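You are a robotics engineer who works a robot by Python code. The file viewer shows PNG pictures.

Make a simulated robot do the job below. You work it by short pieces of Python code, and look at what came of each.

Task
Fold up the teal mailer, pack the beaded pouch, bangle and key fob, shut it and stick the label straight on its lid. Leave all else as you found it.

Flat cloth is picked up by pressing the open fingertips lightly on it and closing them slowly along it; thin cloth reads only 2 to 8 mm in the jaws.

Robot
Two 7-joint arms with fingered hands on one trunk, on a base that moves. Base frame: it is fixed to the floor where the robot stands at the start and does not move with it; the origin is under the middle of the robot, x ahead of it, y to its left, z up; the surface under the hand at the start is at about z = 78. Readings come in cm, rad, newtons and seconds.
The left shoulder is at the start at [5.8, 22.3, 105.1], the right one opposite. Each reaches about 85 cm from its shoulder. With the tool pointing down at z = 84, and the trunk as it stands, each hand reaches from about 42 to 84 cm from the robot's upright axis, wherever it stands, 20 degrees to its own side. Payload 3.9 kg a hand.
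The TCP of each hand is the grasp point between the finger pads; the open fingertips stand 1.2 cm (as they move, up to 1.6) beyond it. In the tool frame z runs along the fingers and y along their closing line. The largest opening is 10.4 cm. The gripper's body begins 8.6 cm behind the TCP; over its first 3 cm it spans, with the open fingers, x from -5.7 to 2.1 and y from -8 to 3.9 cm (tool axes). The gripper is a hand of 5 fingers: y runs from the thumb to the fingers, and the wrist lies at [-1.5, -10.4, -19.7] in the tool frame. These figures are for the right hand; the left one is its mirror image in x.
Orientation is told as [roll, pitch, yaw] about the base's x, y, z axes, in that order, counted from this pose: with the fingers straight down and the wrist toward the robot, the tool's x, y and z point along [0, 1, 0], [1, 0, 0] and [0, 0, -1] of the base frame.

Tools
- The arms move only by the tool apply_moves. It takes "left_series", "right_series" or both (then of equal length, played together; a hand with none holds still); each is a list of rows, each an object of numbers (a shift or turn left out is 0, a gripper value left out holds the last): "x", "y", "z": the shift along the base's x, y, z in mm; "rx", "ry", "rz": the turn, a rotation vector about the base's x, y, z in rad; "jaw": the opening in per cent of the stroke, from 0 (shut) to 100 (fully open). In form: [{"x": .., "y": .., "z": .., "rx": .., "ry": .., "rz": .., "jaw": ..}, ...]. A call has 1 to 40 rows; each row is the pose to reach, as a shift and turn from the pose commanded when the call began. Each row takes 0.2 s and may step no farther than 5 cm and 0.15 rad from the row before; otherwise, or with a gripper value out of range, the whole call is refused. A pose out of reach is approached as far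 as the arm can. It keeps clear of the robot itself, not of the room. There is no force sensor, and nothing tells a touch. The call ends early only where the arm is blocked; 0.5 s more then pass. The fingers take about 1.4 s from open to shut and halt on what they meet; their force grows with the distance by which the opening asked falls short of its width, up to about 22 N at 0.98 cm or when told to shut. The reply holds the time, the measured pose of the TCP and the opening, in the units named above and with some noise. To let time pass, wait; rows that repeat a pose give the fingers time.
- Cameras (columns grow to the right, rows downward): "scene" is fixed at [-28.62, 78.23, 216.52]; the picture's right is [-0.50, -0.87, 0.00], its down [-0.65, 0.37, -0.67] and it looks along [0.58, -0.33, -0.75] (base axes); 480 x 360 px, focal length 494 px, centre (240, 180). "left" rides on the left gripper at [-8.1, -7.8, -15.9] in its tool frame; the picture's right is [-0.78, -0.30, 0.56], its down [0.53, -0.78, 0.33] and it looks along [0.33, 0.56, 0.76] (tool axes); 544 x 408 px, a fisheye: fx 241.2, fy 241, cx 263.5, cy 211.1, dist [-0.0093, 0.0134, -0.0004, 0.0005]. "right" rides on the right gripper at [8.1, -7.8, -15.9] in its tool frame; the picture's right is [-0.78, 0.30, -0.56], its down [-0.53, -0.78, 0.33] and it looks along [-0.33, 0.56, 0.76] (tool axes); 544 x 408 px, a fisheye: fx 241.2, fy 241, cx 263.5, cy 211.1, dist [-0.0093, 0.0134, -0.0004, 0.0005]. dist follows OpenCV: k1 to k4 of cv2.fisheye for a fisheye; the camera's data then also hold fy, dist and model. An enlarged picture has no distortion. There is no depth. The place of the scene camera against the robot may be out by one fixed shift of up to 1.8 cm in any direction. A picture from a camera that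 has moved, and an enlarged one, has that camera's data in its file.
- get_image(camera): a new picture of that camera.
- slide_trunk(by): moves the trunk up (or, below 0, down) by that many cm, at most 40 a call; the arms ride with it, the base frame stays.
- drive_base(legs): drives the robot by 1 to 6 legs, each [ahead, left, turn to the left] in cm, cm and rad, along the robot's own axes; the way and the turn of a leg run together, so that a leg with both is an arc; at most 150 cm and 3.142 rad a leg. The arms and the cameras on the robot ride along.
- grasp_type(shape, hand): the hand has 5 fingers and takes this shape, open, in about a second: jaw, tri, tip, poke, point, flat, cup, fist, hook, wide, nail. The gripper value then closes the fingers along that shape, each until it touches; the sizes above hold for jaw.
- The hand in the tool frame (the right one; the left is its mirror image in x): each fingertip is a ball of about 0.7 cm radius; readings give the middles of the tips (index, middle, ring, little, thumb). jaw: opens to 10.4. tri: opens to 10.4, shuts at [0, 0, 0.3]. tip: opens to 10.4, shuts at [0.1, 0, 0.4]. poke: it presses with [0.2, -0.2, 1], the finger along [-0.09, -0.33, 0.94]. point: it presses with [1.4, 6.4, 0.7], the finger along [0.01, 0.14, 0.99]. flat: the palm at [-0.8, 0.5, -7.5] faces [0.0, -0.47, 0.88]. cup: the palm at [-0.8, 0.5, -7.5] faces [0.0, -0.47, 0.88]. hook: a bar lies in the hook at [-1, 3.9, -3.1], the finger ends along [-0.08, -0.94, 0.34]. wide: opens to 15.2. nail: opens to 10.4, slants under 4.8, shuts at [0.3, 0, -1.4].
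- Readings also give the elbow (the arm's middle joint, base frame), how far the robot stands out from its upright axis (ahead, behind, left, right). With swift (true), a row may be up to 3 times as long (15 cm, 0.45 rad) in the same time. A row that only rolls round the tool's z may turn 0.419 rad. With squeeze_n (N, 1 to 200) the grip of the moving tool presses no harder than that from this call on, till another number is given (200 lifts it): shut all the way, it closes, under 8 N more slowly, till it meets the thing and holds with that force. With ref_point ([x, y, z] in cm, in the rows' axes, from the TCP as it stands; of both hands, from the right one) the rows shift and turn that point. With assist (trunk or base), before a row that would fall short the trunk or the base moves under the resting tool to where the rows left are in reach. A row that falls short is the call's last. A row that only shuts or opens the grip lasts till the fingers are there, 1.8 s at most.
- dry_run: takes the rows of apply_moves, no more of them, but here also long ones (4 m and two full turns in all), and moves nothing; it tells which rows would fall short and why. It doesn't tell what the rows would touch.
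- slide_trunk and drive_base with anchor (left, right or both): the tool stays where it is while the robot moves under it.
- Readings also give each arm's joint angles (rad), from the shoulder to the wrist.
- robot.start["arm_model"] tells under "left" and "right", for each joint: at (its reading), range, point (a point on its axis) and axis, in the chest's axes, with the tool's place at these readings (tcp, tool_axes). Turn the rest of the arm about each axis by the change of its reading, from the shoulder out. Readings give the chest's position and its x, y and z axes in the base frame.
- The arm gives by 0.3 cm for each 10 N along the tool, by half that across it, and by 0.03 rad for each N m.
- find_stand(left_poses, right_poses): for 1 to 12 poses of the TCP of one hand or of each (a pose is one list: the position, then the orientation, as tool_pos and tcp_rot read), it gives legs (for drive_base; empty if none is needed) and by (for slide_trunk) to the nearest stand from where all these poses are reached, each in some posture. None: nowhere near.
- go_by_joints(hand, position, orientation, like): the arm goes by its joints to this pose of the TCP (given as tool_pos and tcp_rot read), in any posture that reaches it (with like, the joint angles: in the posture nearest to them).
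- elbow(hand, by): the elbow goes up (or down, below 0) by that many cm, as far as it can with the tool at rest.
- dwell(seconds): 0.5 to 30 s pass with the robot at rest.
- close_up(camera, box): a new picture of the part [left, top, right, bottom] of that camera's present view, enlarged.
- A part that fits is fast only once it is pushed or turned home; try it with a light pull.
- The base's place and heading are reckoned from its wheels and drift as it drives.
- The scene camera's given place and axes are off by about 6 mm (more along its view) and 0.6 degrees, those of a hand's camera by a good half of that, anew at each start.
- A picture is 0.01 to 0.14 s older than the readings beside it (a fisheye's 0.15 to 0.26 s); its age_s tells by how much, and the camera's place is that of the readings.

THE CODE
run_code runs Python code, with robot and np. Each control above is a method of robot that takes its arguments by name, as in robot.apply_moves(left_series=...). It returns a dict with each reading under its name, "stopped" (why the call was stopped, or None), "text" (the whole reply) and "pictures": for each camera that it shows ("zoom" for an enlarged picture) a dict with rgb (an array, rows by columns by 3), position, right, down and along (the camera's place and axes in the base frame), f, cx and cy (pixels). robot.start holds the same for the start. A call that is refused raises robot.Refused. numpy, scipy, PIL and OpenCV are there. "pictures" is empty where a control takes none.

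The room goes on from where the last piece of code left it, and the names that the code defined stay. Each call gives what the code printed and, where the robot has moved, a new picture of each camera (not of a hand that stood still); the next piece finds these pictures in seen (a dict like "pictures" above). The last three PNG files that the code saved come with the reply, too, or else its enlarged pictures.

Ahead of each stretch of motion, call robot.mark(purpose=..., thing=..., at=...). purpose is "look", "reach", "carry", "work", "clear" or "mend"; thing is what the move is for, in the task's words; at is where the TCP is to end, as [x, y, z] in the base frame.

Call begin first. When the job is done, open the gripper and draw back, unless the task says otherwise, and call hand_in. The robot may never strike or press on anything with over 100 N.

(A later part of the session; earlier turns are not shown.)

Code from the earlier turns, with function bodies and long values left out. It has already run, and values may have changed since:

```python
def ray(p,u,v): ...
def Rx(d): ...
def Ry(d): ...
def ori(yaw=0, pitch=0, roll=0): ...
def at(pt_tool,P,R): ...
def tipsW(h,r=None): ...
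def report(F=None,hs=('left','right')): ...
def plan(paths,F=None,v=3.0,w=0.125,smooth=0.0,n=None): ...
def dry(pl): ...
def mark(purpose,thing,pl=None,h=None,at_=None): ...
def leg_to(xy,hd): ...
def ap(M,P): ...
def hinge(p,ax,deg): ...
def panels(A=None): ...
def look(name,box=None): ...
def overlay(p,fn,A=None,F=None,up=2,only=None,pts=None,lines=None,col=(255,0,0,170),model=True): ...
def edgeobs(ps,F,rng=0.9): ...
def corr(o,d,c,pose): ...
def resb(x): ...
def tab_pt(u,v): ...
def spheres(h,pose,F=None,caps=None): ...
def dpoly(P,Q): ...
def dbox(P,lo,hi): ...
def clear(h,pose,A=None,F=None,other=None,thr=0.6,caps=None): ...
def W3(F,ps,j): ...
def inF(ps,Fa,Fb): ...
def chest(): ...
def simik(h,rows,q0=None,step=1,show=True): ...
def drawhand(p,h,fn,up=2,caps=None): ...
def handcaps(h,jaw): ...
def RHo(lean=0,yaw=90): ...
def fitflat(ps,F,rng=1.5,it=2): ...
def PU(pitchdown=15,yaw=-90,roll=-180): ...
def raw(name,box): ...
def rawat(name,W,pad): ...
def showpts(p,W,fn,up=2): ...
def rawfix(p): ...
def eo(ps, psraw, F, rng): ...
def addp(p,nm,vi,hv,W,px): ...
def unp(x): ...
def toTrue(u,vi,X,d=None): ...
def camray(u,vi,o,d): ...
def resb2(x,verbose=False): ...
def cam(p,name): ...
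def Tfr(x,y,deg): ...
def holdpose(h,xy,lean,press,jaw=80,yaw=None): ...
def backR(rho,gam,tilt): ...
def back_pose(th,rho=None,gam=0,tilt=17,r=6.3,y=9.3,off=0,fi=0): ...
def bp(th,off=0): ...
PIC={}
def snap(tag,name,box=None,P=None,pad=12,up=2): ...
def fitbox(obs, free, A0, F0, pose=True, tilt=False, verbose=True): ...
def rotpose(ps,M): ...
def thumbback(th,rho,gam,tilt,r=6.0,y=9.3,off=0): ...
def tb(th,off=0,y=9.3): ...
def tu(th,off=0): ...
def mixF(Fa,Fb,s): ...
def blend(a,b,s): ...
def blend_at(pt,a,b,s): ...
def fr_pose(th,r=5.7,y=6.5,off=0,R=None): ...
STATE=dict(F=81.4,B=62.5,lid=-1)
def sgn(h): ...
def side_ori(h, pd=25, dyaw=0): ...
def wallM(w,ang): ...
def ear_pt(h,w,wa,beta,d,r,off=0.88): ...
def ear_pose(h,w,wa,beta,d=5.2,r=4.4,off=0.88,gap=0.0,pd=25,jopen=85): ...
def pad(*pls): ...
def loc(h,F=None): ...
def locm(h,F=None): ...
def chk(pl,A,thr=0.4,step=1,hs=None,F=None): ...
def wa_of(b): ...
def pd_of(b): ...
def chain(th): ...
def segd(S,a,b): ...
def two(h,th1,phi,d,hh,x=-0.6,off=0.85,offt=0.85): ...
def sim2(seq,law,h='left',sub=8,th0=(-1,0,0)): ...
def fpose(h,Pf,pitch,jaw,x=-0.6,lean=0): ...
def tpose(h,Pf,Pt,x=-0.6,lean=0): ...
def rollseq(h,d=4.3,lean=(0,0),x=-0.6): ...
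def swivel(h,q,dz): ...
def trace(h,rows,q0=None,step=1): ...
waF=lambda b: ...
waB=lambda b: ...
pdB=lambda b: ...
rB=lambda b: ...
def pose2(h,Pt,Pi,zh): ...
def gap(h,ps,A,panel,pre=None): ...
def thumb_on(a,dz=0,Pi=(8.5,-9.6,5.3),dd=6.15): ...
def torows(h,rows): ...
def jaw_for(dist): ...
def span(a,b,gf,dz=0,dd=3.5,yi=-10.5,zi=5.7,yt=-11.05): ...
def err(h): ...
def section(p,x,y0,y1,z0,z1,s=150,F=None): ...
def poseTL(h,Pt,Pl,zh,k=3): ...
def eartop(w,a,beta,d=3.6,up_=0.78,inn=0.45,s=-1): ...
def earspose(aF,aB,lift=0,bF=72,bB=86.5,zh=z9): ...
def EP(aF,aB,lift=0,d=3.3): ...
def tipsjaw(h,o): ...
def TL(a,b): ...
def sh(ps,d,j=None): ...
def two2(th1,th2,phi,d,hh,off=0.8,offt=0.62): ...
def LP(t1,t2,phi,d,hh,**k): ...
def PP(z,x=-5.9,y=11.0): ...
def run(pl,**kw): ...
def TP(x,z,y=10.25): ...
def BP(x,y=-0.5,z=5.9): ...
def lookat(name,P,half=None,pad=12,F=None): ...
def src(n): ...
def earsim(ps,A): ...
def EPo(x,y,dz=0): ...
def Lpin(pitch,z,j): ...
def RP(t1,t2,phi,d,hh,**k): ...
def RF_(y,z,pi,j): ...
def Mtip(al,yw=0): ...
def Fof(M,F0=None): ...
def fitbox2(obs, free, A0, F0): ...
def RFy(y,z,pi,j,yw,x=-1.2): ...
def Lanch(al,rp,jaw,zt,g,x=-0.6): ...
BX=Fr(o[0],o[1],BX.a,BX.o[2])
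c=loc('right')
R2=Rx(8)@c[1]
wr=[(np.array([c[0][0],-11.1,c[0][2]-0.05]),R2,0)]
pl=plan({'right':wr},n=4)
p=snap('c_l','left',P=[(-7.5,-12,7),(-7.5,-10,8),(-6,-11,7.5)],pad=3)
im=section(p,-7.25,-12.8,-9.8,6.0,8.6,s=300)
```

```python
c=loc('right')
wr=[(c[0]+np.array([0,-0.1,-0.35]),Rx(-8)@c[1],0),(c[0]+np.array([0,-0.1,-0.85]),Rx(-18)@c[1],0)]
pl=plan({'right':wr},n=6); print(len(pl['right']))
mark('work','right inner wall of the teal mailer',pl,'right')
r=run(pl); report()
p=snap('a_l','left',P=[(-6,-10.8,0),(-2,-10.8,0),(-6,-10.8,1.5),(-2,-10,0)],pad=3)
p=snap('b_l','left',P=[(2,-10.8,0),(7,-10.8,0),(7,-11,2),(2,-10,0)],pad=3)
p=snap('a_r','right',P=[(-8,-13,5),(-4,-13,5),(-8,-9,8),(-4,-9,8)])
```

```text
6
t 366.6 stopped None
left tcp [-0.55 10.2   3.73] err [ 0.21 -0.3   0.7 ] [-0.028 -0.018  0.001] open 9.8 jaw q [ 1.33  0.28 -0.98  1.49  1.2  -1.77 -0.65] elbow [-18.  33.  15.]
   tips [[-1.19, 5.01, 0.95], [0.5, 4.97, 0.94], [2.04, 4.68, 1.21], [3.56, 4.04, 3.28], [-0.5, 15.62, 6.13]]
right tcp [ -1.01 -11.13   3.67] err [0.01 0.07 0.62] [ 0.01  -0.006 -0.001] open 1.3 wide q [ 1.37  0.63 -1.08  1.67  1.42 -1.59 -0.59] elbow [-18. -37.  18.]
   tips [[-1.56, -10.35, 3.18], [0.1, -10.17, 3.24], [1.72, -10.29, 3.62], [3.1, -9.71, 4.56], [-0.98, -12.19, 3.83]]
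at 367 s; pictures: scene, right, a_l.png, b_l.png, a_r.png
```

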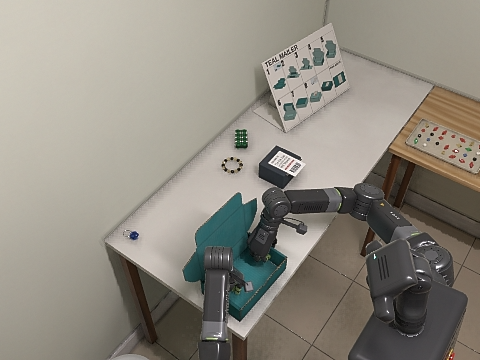

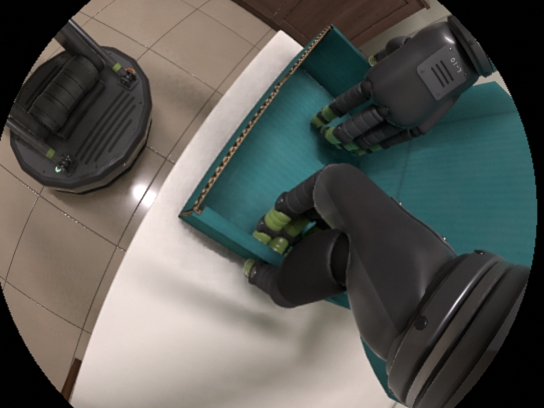

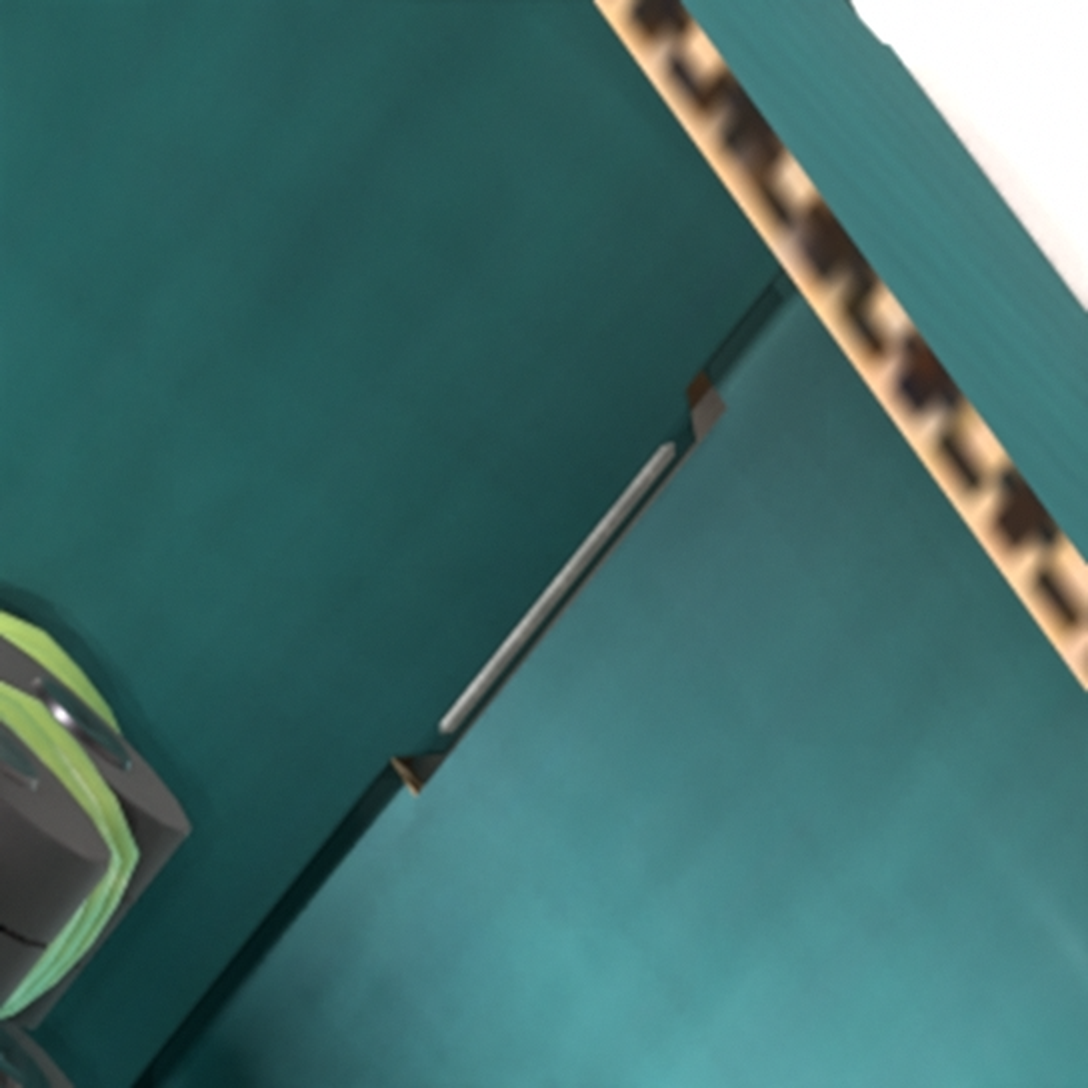

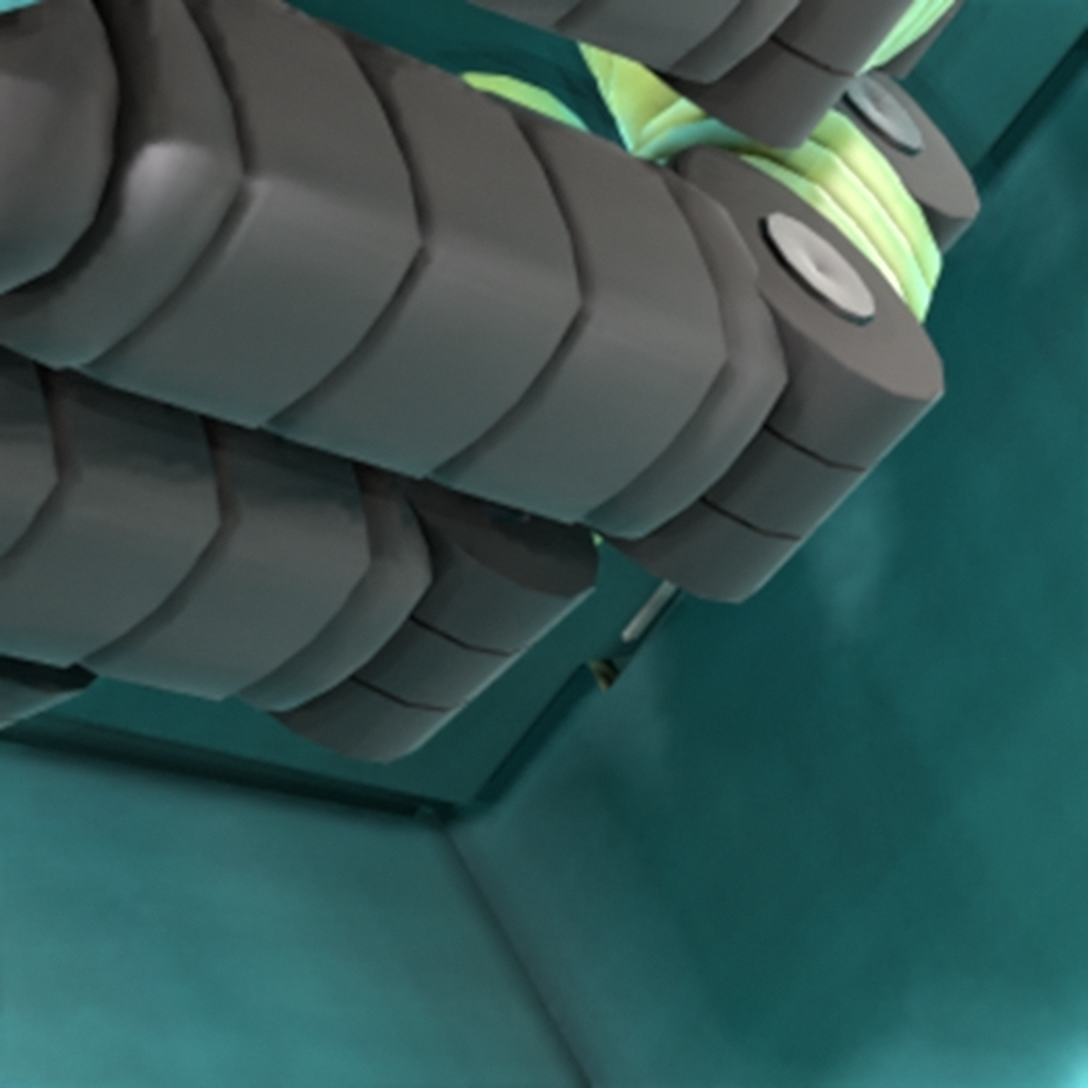

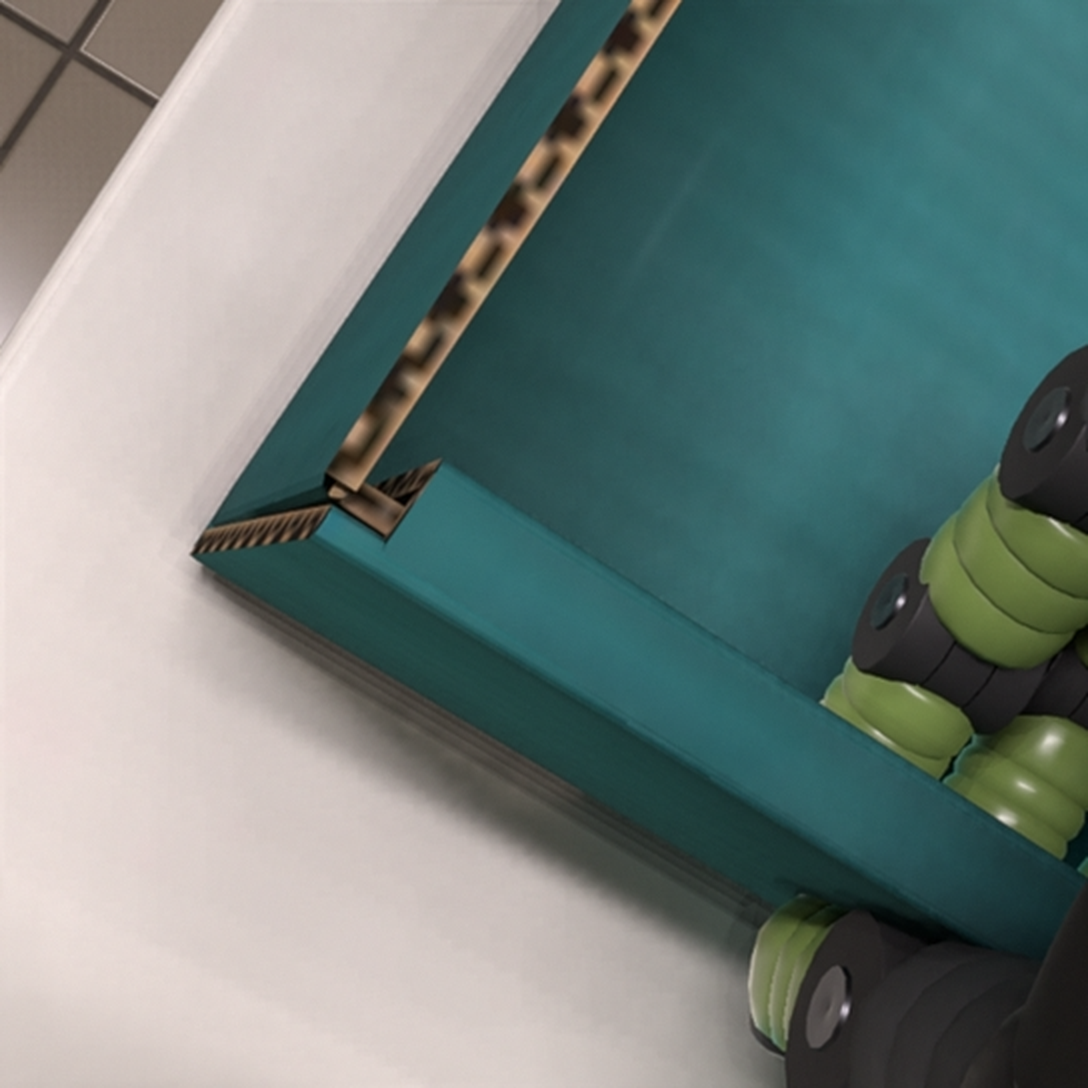

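```python
c=loc('right')
wr=[(c[0]+np.array([0,-0.15,-0.8]),Rx(-8)@c[1],0)]
pl=plan({'right':wr},n=5)
mark('work','right inner wall of the teal mailer',pl,'right')
r=run(pl); report()
p=snap('a_l','left',P=[(-6,-10.8,0),(-2,-10.8,0),(-6,-10.8,1.5),(-2,-10,0)],pad=3)
p=snap('b_l','left',P=[(2,-10.8,0),(7,-10.8,0),(7,-11,2),(2,-10,0)],pad=3)
p=snap('a_r','right',P=[(-8,-13,5),(-4,-13,5),(-8,-9,8),(-4,-9,8)])
```

```text
t 368.1 stopped None
left tcp [-0.58 10.14  3.87] err [ 0.18 -0.36  0.84] [-0.026 -0.019  0.004] open 9.8 jaw q [ 1.33  0.28 -0.98  1.49  1.2  -1.77 -0.65] elbow [-18.  33.  15.]
   tips [[-1.2, 4.95, 1.08], [0.49, 4.92, 1.07], [2.03, 4.63, 1.35], [3.55, 3.99, 3.42], [-0.55, 15.56, 6.28]]
right tcp [ -0.98 -11.03   3.39] err [0.03 0.32 1.14] [ 0.049 -0.012  0.001] open 1.63 wide q [ 1.4   0.58 -1.13  1.65  1.37 -1.65 -0.55] elbow [-17. -36.  19.]
   tips [[-1.51, -10.25, 2.9], [0.12, -10.06, 2.82], [1.74, -10.2, 3.28], [3.12, -9.53, 4.16], [-0.98, -12.27, 3.75]]
at 368 s; pictures: scene, right, a_l.png, b_l.png, a_r.png
```

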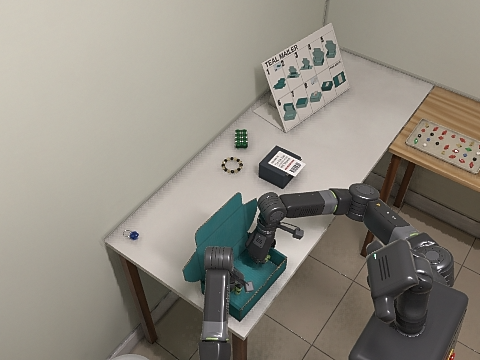

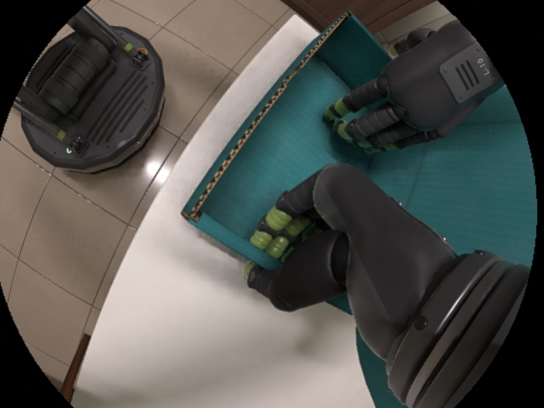

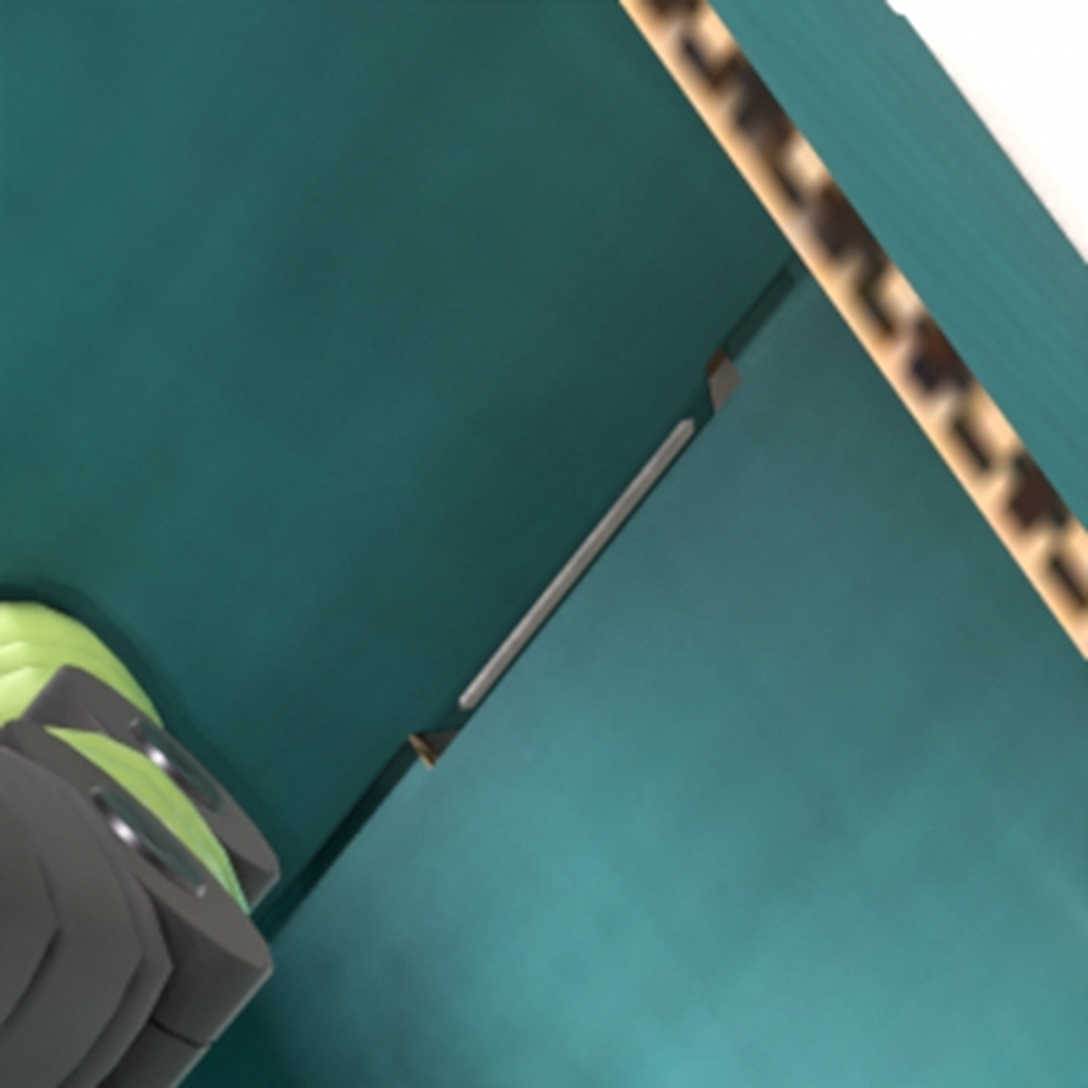

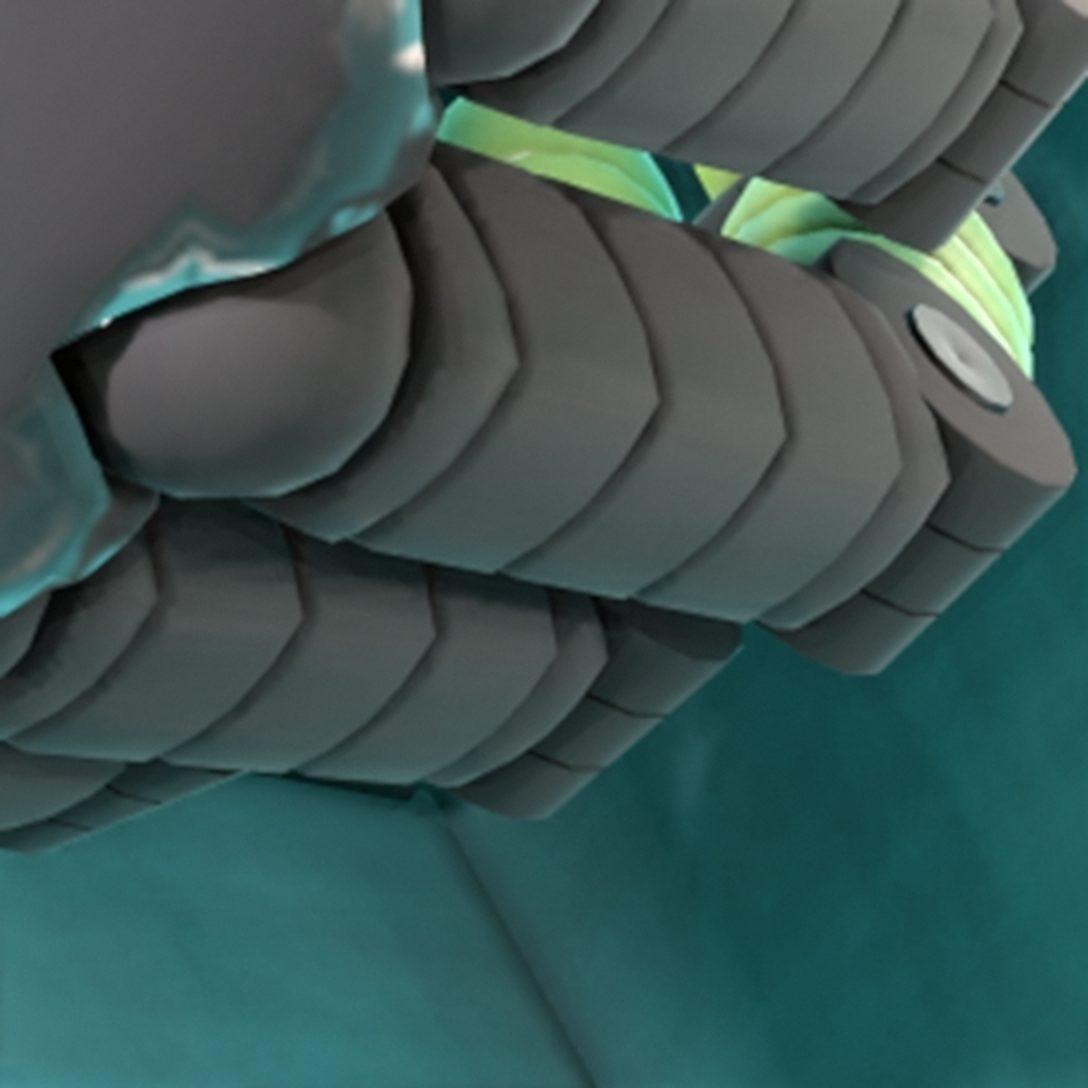

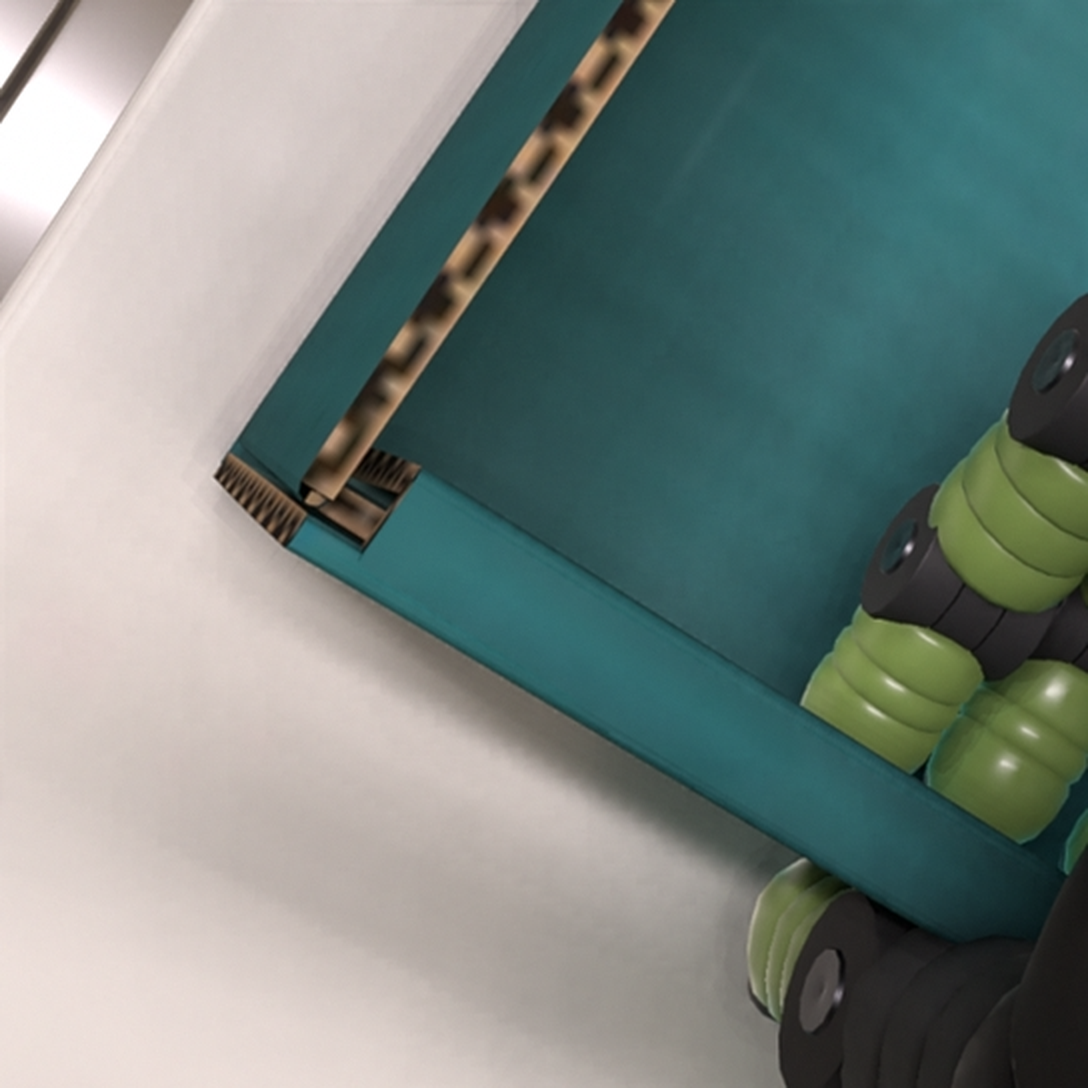

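```python
STATE.update(oR=90,sR=78,iR=102,eFR=90,eBR=90,F=87.5,B=86)
c=loc('right')
Rt=ori(90,-19)@Ry(-2); rT=(np.array([-1.0,-11.25,3.1]),Rt,4)
othR=W3(BX,(np.array([-1.0,-11.2,3.3]),Rt),12)
def hd(h,ps,oth):
    N,P,r=spheres(h,ps,BX); N2,P2,r2=spheres('left' if h=='right' else 'right',oth,BX)
    D=np.linalg.norm(P[:,None]-P2,axis=-1)-r[:,None]-r2; i,j=np.unravel_index(D.argmin(),D.shape); return D[i,j],N[i],N2[j]
res=[]
for yaw in (-70,-55,-40,-25,-10,5):
  for pitch in (5,15,25,35,45):
    for roll in (-20,0,20):
      for jaw in (0,30,55):
        tp=tipsjaw('left',jaw*0.104); R=ori(yaw,pitch,roll)
        for x in (-5.9,):
            ps=at(tp[0],[x,-11.05,8.3],R)+(jaw,); w=W3(BX,ps,jaw)
            d=hd('left',w,othR)
            if d[0]<0.7: continue
            N,P,r=spheres('left',w,BX); m=np.array([not n.startswith('f0') for n in N]); Q=panels(STATE)
            g=min((dpoly(P[m],Q[k])-r[m]-0.1).min() for k in ('F','oR','sR','iR'))
            if g<0.3: continue
            res.append((round(d[0],1),round(g,1),yaw,pitch,roll,jaw,d[1:]))
res.sort(reverse=True)
for x in res[:30]: print(x)
```

```text
(np.float64(2.2), np.float64(0.6), -10, 35, -20, 55, ('f2d', 'palm0'))
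(np.float64(2.0), np.float64(0.9), 5, 45, 0, 55, ('f2d', 'palm0'))
(np.float64(2.0), np.float64(0.7), -10, 25, -20, 55, ('f1m', 'palm0'))
(np.float64(2.0), np.float64(0.6), 5, 45, 0, 30, ('f2d', 'palm0'))
(np.float64(1.9), np.float64(0.9), 5, 35, 0, 55, ('f2d', 'palm0'))
(np.float64(1.8), np.float64(0.9), 5, 25, 0, 55, ('f2d', 'palm0'))
(np.float64(1.7), np.float64(0.9), 5, 35, 0, 30, ('f1m', 'palm0'))
(np.float64(1.7), np.float64(0.8), -10, 15, -20, 55, ('f1m', 'palm0'))
(np.float64(1.7), np.float64(0.6), -10, 35, -20, 30, ('f1m', 'palm0'))
(np.float64(1.6), np.float64(0.9), 5, 15, 0, 55, ('f2m', 'palm0'))
(np.float64(1.6), np.float64(0.3), 5, 15, -20, 55, ('palm0', 'cam'))
(np.float64(1.4), np.float64(0.9), 5, 25, 0, 30, ('f1m', 'palm0'))
(np.float64(1.4), np.float64(0.8), -10, 25, -20, 30, ('f1m', 'palm0'))
(np.float64(1.4), np.float64(0.7), -25, 45, -20, 55, ('f2d', 'palm0'))
(np.float64(1.3), np.float64(0.7), -25, 35, -20, 55, ('f2m', 'palm0'))
(np.float64(1.2), np.float64(0.5), -10, 45, 0, 30, ('f2d', 'palm0'))
(np.float64(1.1), np.float64(1.0), 5, 45, 20, 55, ('f2d', 'palm0'))
(np.float64(1.1), np.float64(0.8), -10, 45, 0, 55, ('f2d', 'palm0'))
(np.float64(1.1), np.float64(0.8), -10, 35, 0, 55, ('f2d', 'palm0'))
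(np.float64(1.1), np.float64(0.7), -25, 25, -20, 55, ('f2m', 'palm0'))
(np.float64(1.1), np.float64(0.4), 5, 45, 20, 30, ('f2d', 'palm0'))
(np.float64(1.0), np.float64(0.8), -10, 25, 0, 55, ('f2d', 'palm0'))
(np.float64(1.0), np.float64(0.7), -25, 45, -20, 30, ('f2m', 'palm0'))
(np.float64(1.0), np.float64(0.4), 5, 15, -20, 30, ('palm0', 'cam'))
(np.float64(0.9), np.float64(1.0), 5, 35, 20, 55, ('f2d', 'palm0'))
(np.float64(0.9), np.float64(0.9), -10, 35, 0, 30, ('f2m', 'palm0'))
(np.float64(0.9), np.float64(0.8), 5, 35, 20, 30, ('f2d', 'palm0'))
(np.float64(0.9), np.float64(0.8), -10, 15, -20, 30, ('f1p', 'palm0'))
(np.float64(0.9), np.float64(0.8), -25, 15, -20, 55, ('f2m', 'palm0'))
(np.float64(0.8), np.float64(0.9), 5, 25, 20, 55, ('f2d', 'palm0'))
at 368 s; pictures: none, as the robot has not moved
```

```python
RpL=ori(-12,20,-15); tpL=tipsjaw('left',55*0.104)
def PL_(z,x=-6.0,y=-11.05): return at(tpL[0],[x,y,z],RpL)+(55,)
lc=loc('left')
hv=PL_(9.0)
w1=(np.array([-1.0,8.5,8.0]),blend(lc,hv,0.1)[1],90)
w2=(np.array([-3.5,4.5,12.5]),blend(lc,hv,0.45)[1],70)
w3=(np.array([-9.0,-2,11.0]),blend(lc,hv,0.85)[1],55)
plL=plan({'left':[w1,w2,w3,sh(hv,(-0.5,3,0.7)),hv]},v=2.6,smooth=0.8)
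plR=plan({'right':[(np.array([-1.0,-11.25,3.15]),Rt,4)]},n=5)
pl=pad(plL,plR); print(len(pl['left']))
chk(pl,STATE,thr=0.5,hs=['left']); dry(pl); trace('left',pl['left'],step=3)
print((hv[0]+tpL@hv[1].T).round(1).tolist())
```

```text
18
12 left ['HANDS f0d-palm0 3.0']
13 left ['HANDS f0d-palm0 2.5']
14 left ['HANDS f0d-palm0 1.7']
15 left ['HANDS f0d-palm0 1.7']
16 left ['HANDS f1m-palm0 1.6']
17 left ['HANDS f2d-palm0 1.6']
dry 18 every row is in reach
left fingertips at the last pose, as now bent (base frame): [[41.9, 26.4, 87.7], [41.3, 28.0, 87.4], [40.6, 29.5, 87.6], [39.1, 30.7, 89.3], [31.5, 22.2, 84.0]]
right fingertips at the last pose, as now bent (base frame): [[43.7, 27.9, 80.7], [45.2, 28.6, 80.6], [46.7, 29.1, 81.0], [47.8, 30.2, 82.0], [45.0, 26.1, 81.5]]
0 0.0 [ 1.37  0.3  -1.03  1.49  1.24 -1.75 -0.59] el [-18.  33.  17.] wr [-0. 11. 27.] 49.0
3 0.0 [ 1.47  0.36 -1.08  1.64  1.28 -1.62 -0.21] el [-18.  35.  20.] wr [-4. 11. 31.] 46.0
6 0.0 [ 1.52  0.42 -1.13  1.84  1.17 -1.51  0.26] el [-18.  37.  22.] wr [-9. 10. 33.] 41.0
9 0.0 [ 1.55  0.41 -1.23  2.05  0.92 -1.52  0.81] el [-18.  37.  22.] wr [-15.   8.  31.] 36.0
12 0.0 [ 1.57  0.29 -1.38  2.18  0.66 -1.7   1.35] el [-17.  33.  22.] wr [-22.   4.  28.] 33.0
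15 0.0 [ 1.59  0.01 -1.56  2.07  0.49 -1.92  1.82] el [-15.  24.  22.] wr [-26.  -4.  24.] 36.0
17 0.0 [ 1.62 -0.1  -1.62  1.94  0.5  -1.9   1.9 ] el [-15.  20.  23.] wr [-26.  -8.  23.] 39.0
[[-6.0, -11.0, 9.0], [-6.0, -9.4, 8.8], [-6.1, -7.7, 9.1], [-6.7, -6.1, 10.0], [-12.8, -10.9, 6.7]]
at 368 s; pictures: scene
```

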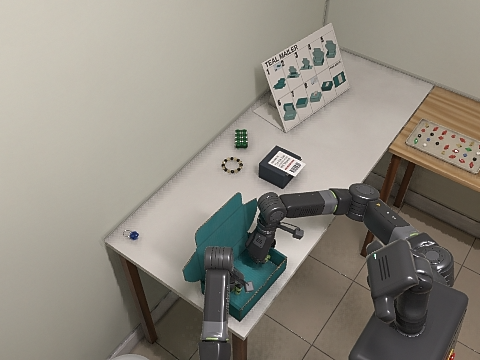

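```python
mark('work','right inner wall of the teal mailer',plR,'right')
r=run(plR,squeeze_n=13)
mark('reach','top of the right wall of the teal mailer',plL,'left')
r=run(plL); report()
p=snap('a_l','left',P=[(-8,-13,5),(-4,-13,5),(-8,-9,10),(-4,-9,10),(-7.5,-11.5,0)])
p=snap('a_r','right',P=[(-8,-13,5),(-4,-13,5),(-8,-9,10),(-4,-9,10)])
p=snap('s0','scene',[185,175,325,345]); overlay(p,'s0.png',STATE); None
```

```text
t 373.5 stopped None
left tcp [ -9.49 -10.74   8.03] err [ 0.   -0.08 -0.06] [0.008 0.003 0.003] open 5.76 jaw q [ 1.47 -0.12 -1.53  1.94  0.34 -1.98  1.75] elbow [-16.  20.  19.]
   tips [[-5.93, -11.18, 8.89], [-6.12, -9.44, 8.71], [-6.24, -7.74, 9.05], [-6.52, -6.25, 10.05], [-12.75, -11.01, 6.6]]
right tcp [ -1.   -11.03   3.28] err [-0.    0.22  0.13] [ 0.007 -0.006 -0.006] open 1.18 wide q [ 1.36  0.65 -1.08  1.68  1.44 -1.56 -0.59] elbow [-19. -38.  18.]
   tips [[-1.65, -10.22, 2.79], [0.14, -10.11, 2.68], [1.75, -10.11, 2.97], [3.11, -9.66, 4.21], [-1.1, -12.13, 3.4]]
at 374 s; pictures: scene, right, left, a_l.png, a_r.png, s0.png
```

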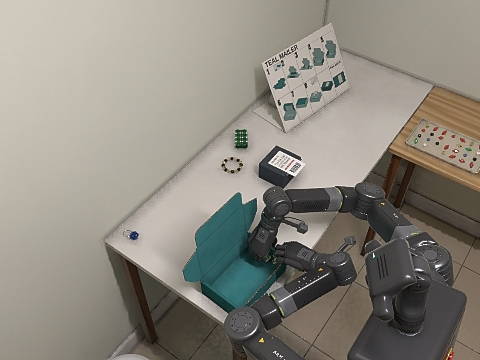

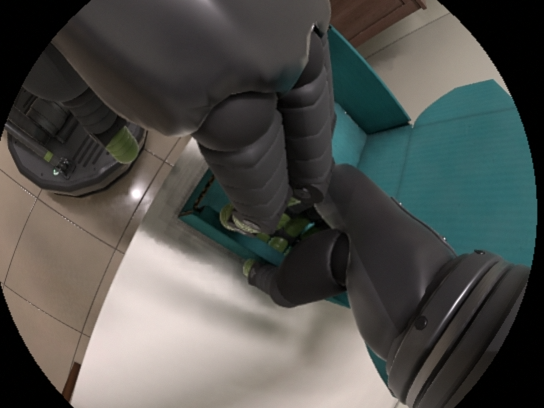

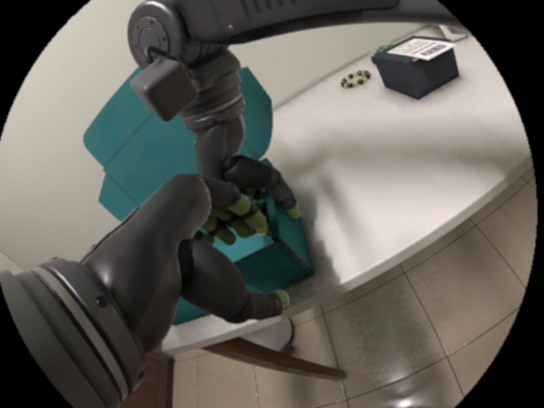

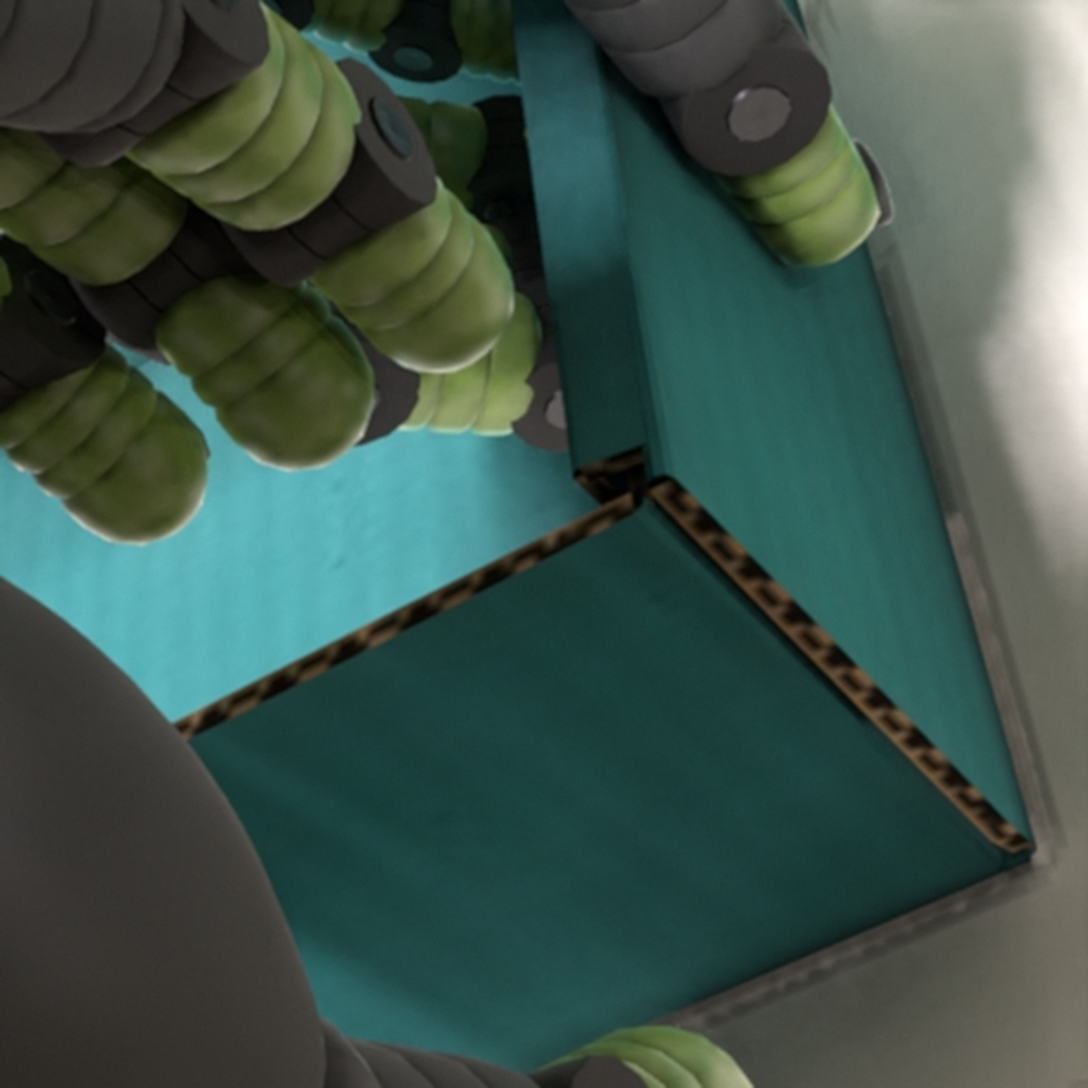

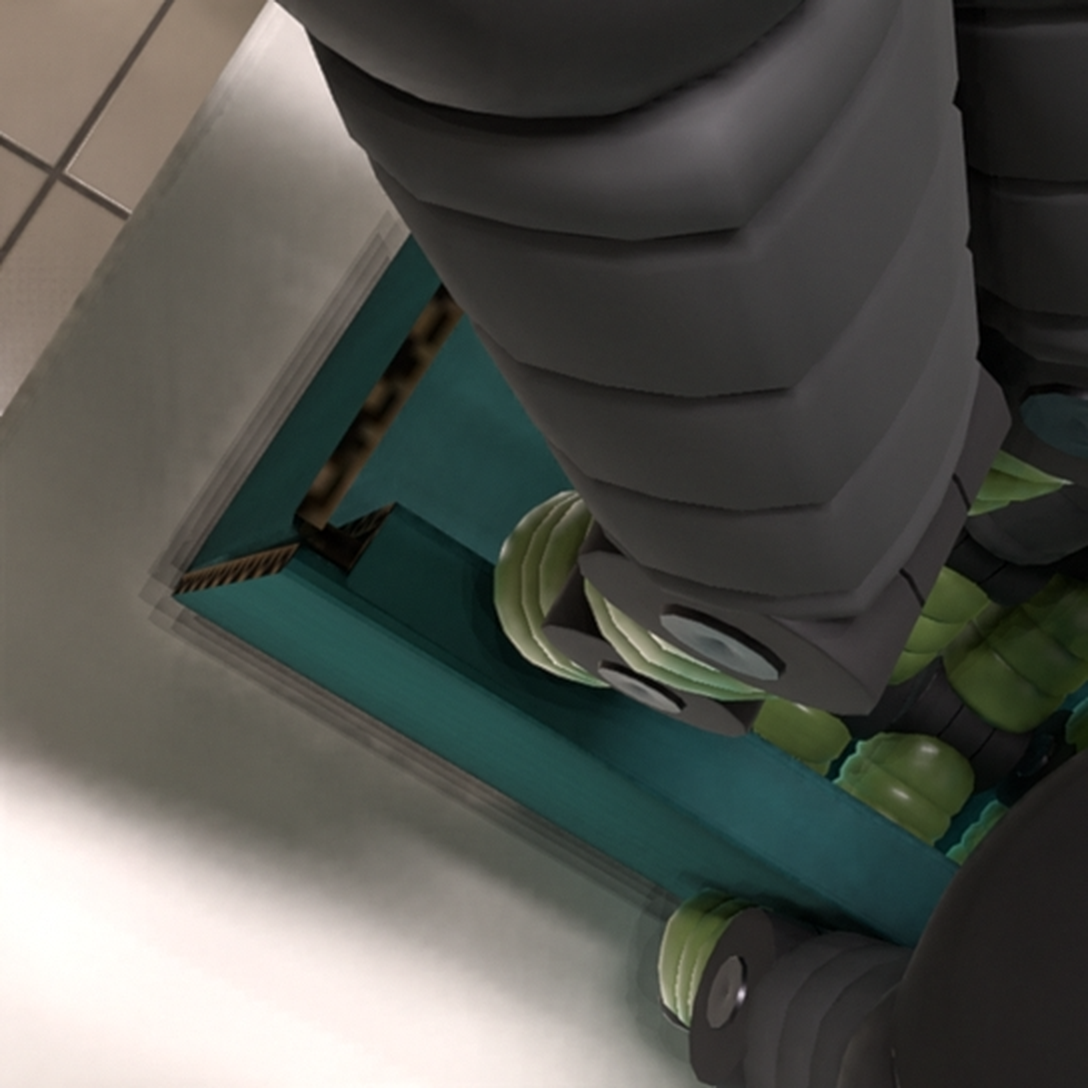

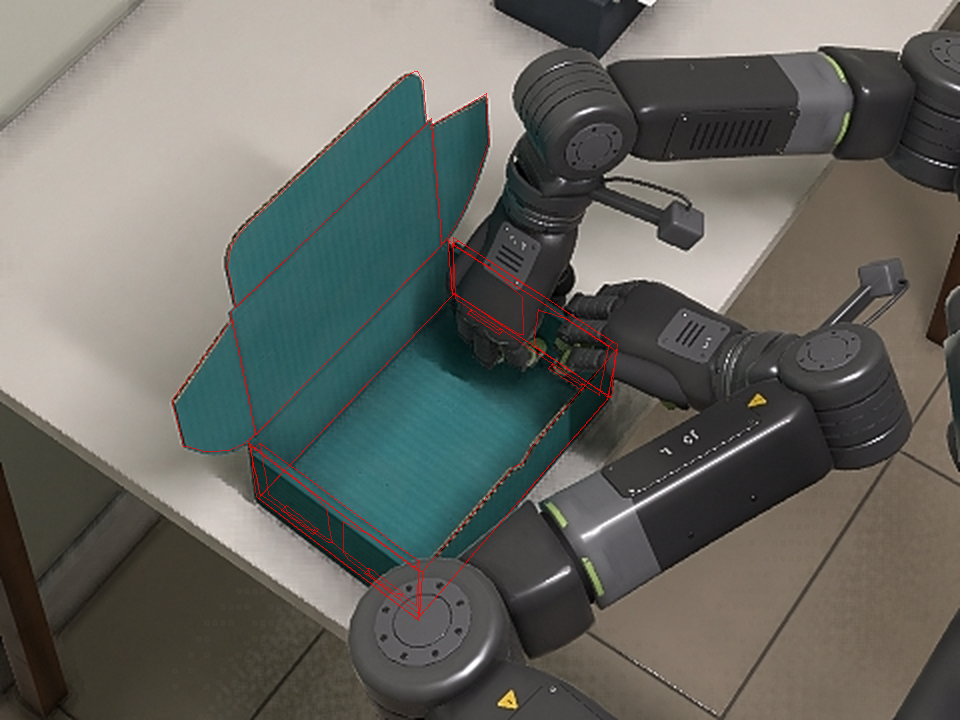

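```python
def tri2(*o):
    Am=np.zeros((3,3)); b=np.zeros(3)
    for tag,u,v in o:
        p=PIC[tag]; d=ray(p,u/2,v/2); M=np.eye(3)-np.outer(d,d); Am+=M; b+=M@p['position']
    X=np.linalg.solve(Am,b); e=[np.linalg.norm(np.cross(X-PIC[t]['position'],ray(PIC[t],u/2,v/2))) for t,u,v in o]
    return X,np.round(e,2)
for o in [(('a_l',576,472),('a_r',395,503)),(('a_l',643,447),('a_r',350,573)),(('a_l',1032,850),('a_r',174,594)),(('a_l',440,300),('a_r',585,590))]:
    X,e=tri2(*o); print(BX.l(X).round(2),e)
im=section(PIC['a_l'],-7.25,-12.8,-9.8,6.0,9.6,s=250); im.save('sec.png')
```

```text
[ -7.22 -11.18   7.32] [0.38 0.38]
[ -7.2  -11.8    7.18] [0.37 0.37]
[ -7.55 -12.01   0.05] [0.38 0.38]
[ -6.05 -11.05   8.81] [0.17 0.17]
at 374 s; pictures: sec.png
```

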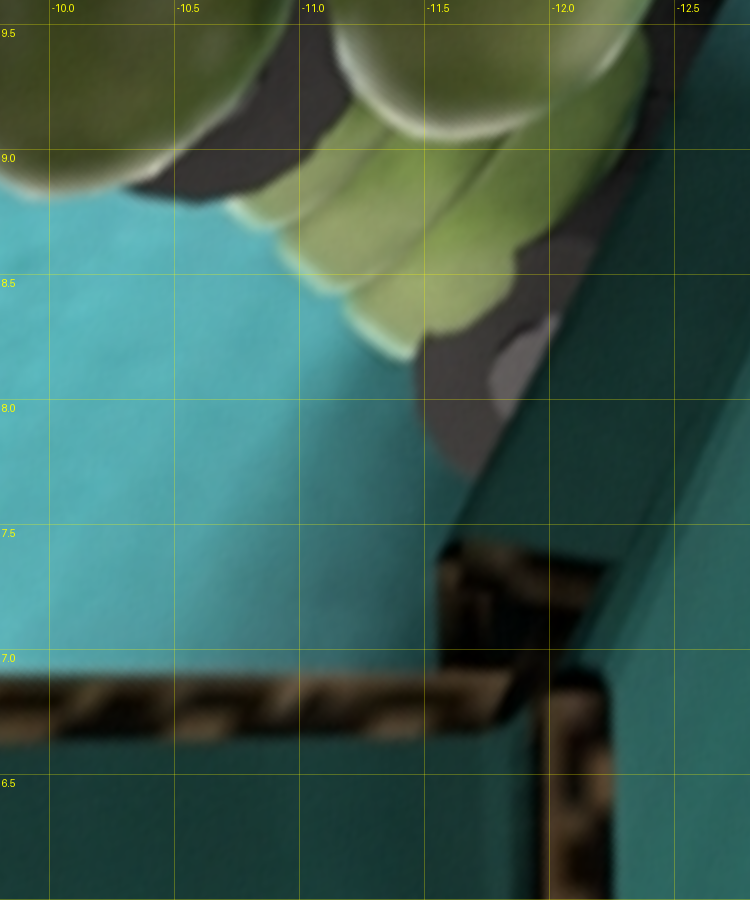

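```python
def onzB(tag,u,v,z,F=None):
    F=F or BX; p=PIC[tag]; d=ray(p,u/2,v/2); o=p['position']; t=(F.o[2]+z-o[2])/d[2]; return F.l(o+t*d)
print('R cam: spine inner',onzB('a_r',395,503,7.55).round(2),'outer',onzB('a_r',350,573,7.45).round(2),'tip',onzB('a_r',588,588,8.89).round(2))
print('L cam: spine inner',onzB('a_l',576,472,7.55).round(2),'outer',onzB('a_l',643,447,7.45).round(2),'tip',onzB('a_l',440,300,8.89).round(2))
overlay(PIC['a_l'],'o1.png',STATE,only=['oR','sR','F'],pts=BX.l(tipsW('left')))
overlay(PIC['a_r'],'o2.png',STATE,only=['oR','sR','F'],pts=BX.l(tipsW('left'))); None
```

```text
R cam: spine inner [ -7.38 -10.86   7.55] outer [ -7.37 -11.48   7.45] tip [ -6.12 -10.88   8.89]
L cam: spine inner [ -7.39 -11.68   7.55] outer [ -7.38 -12.29   7.45] tip [ -6.11 -11.27   8.89]
at 374 s; pictures: o1.png, o2.png
```

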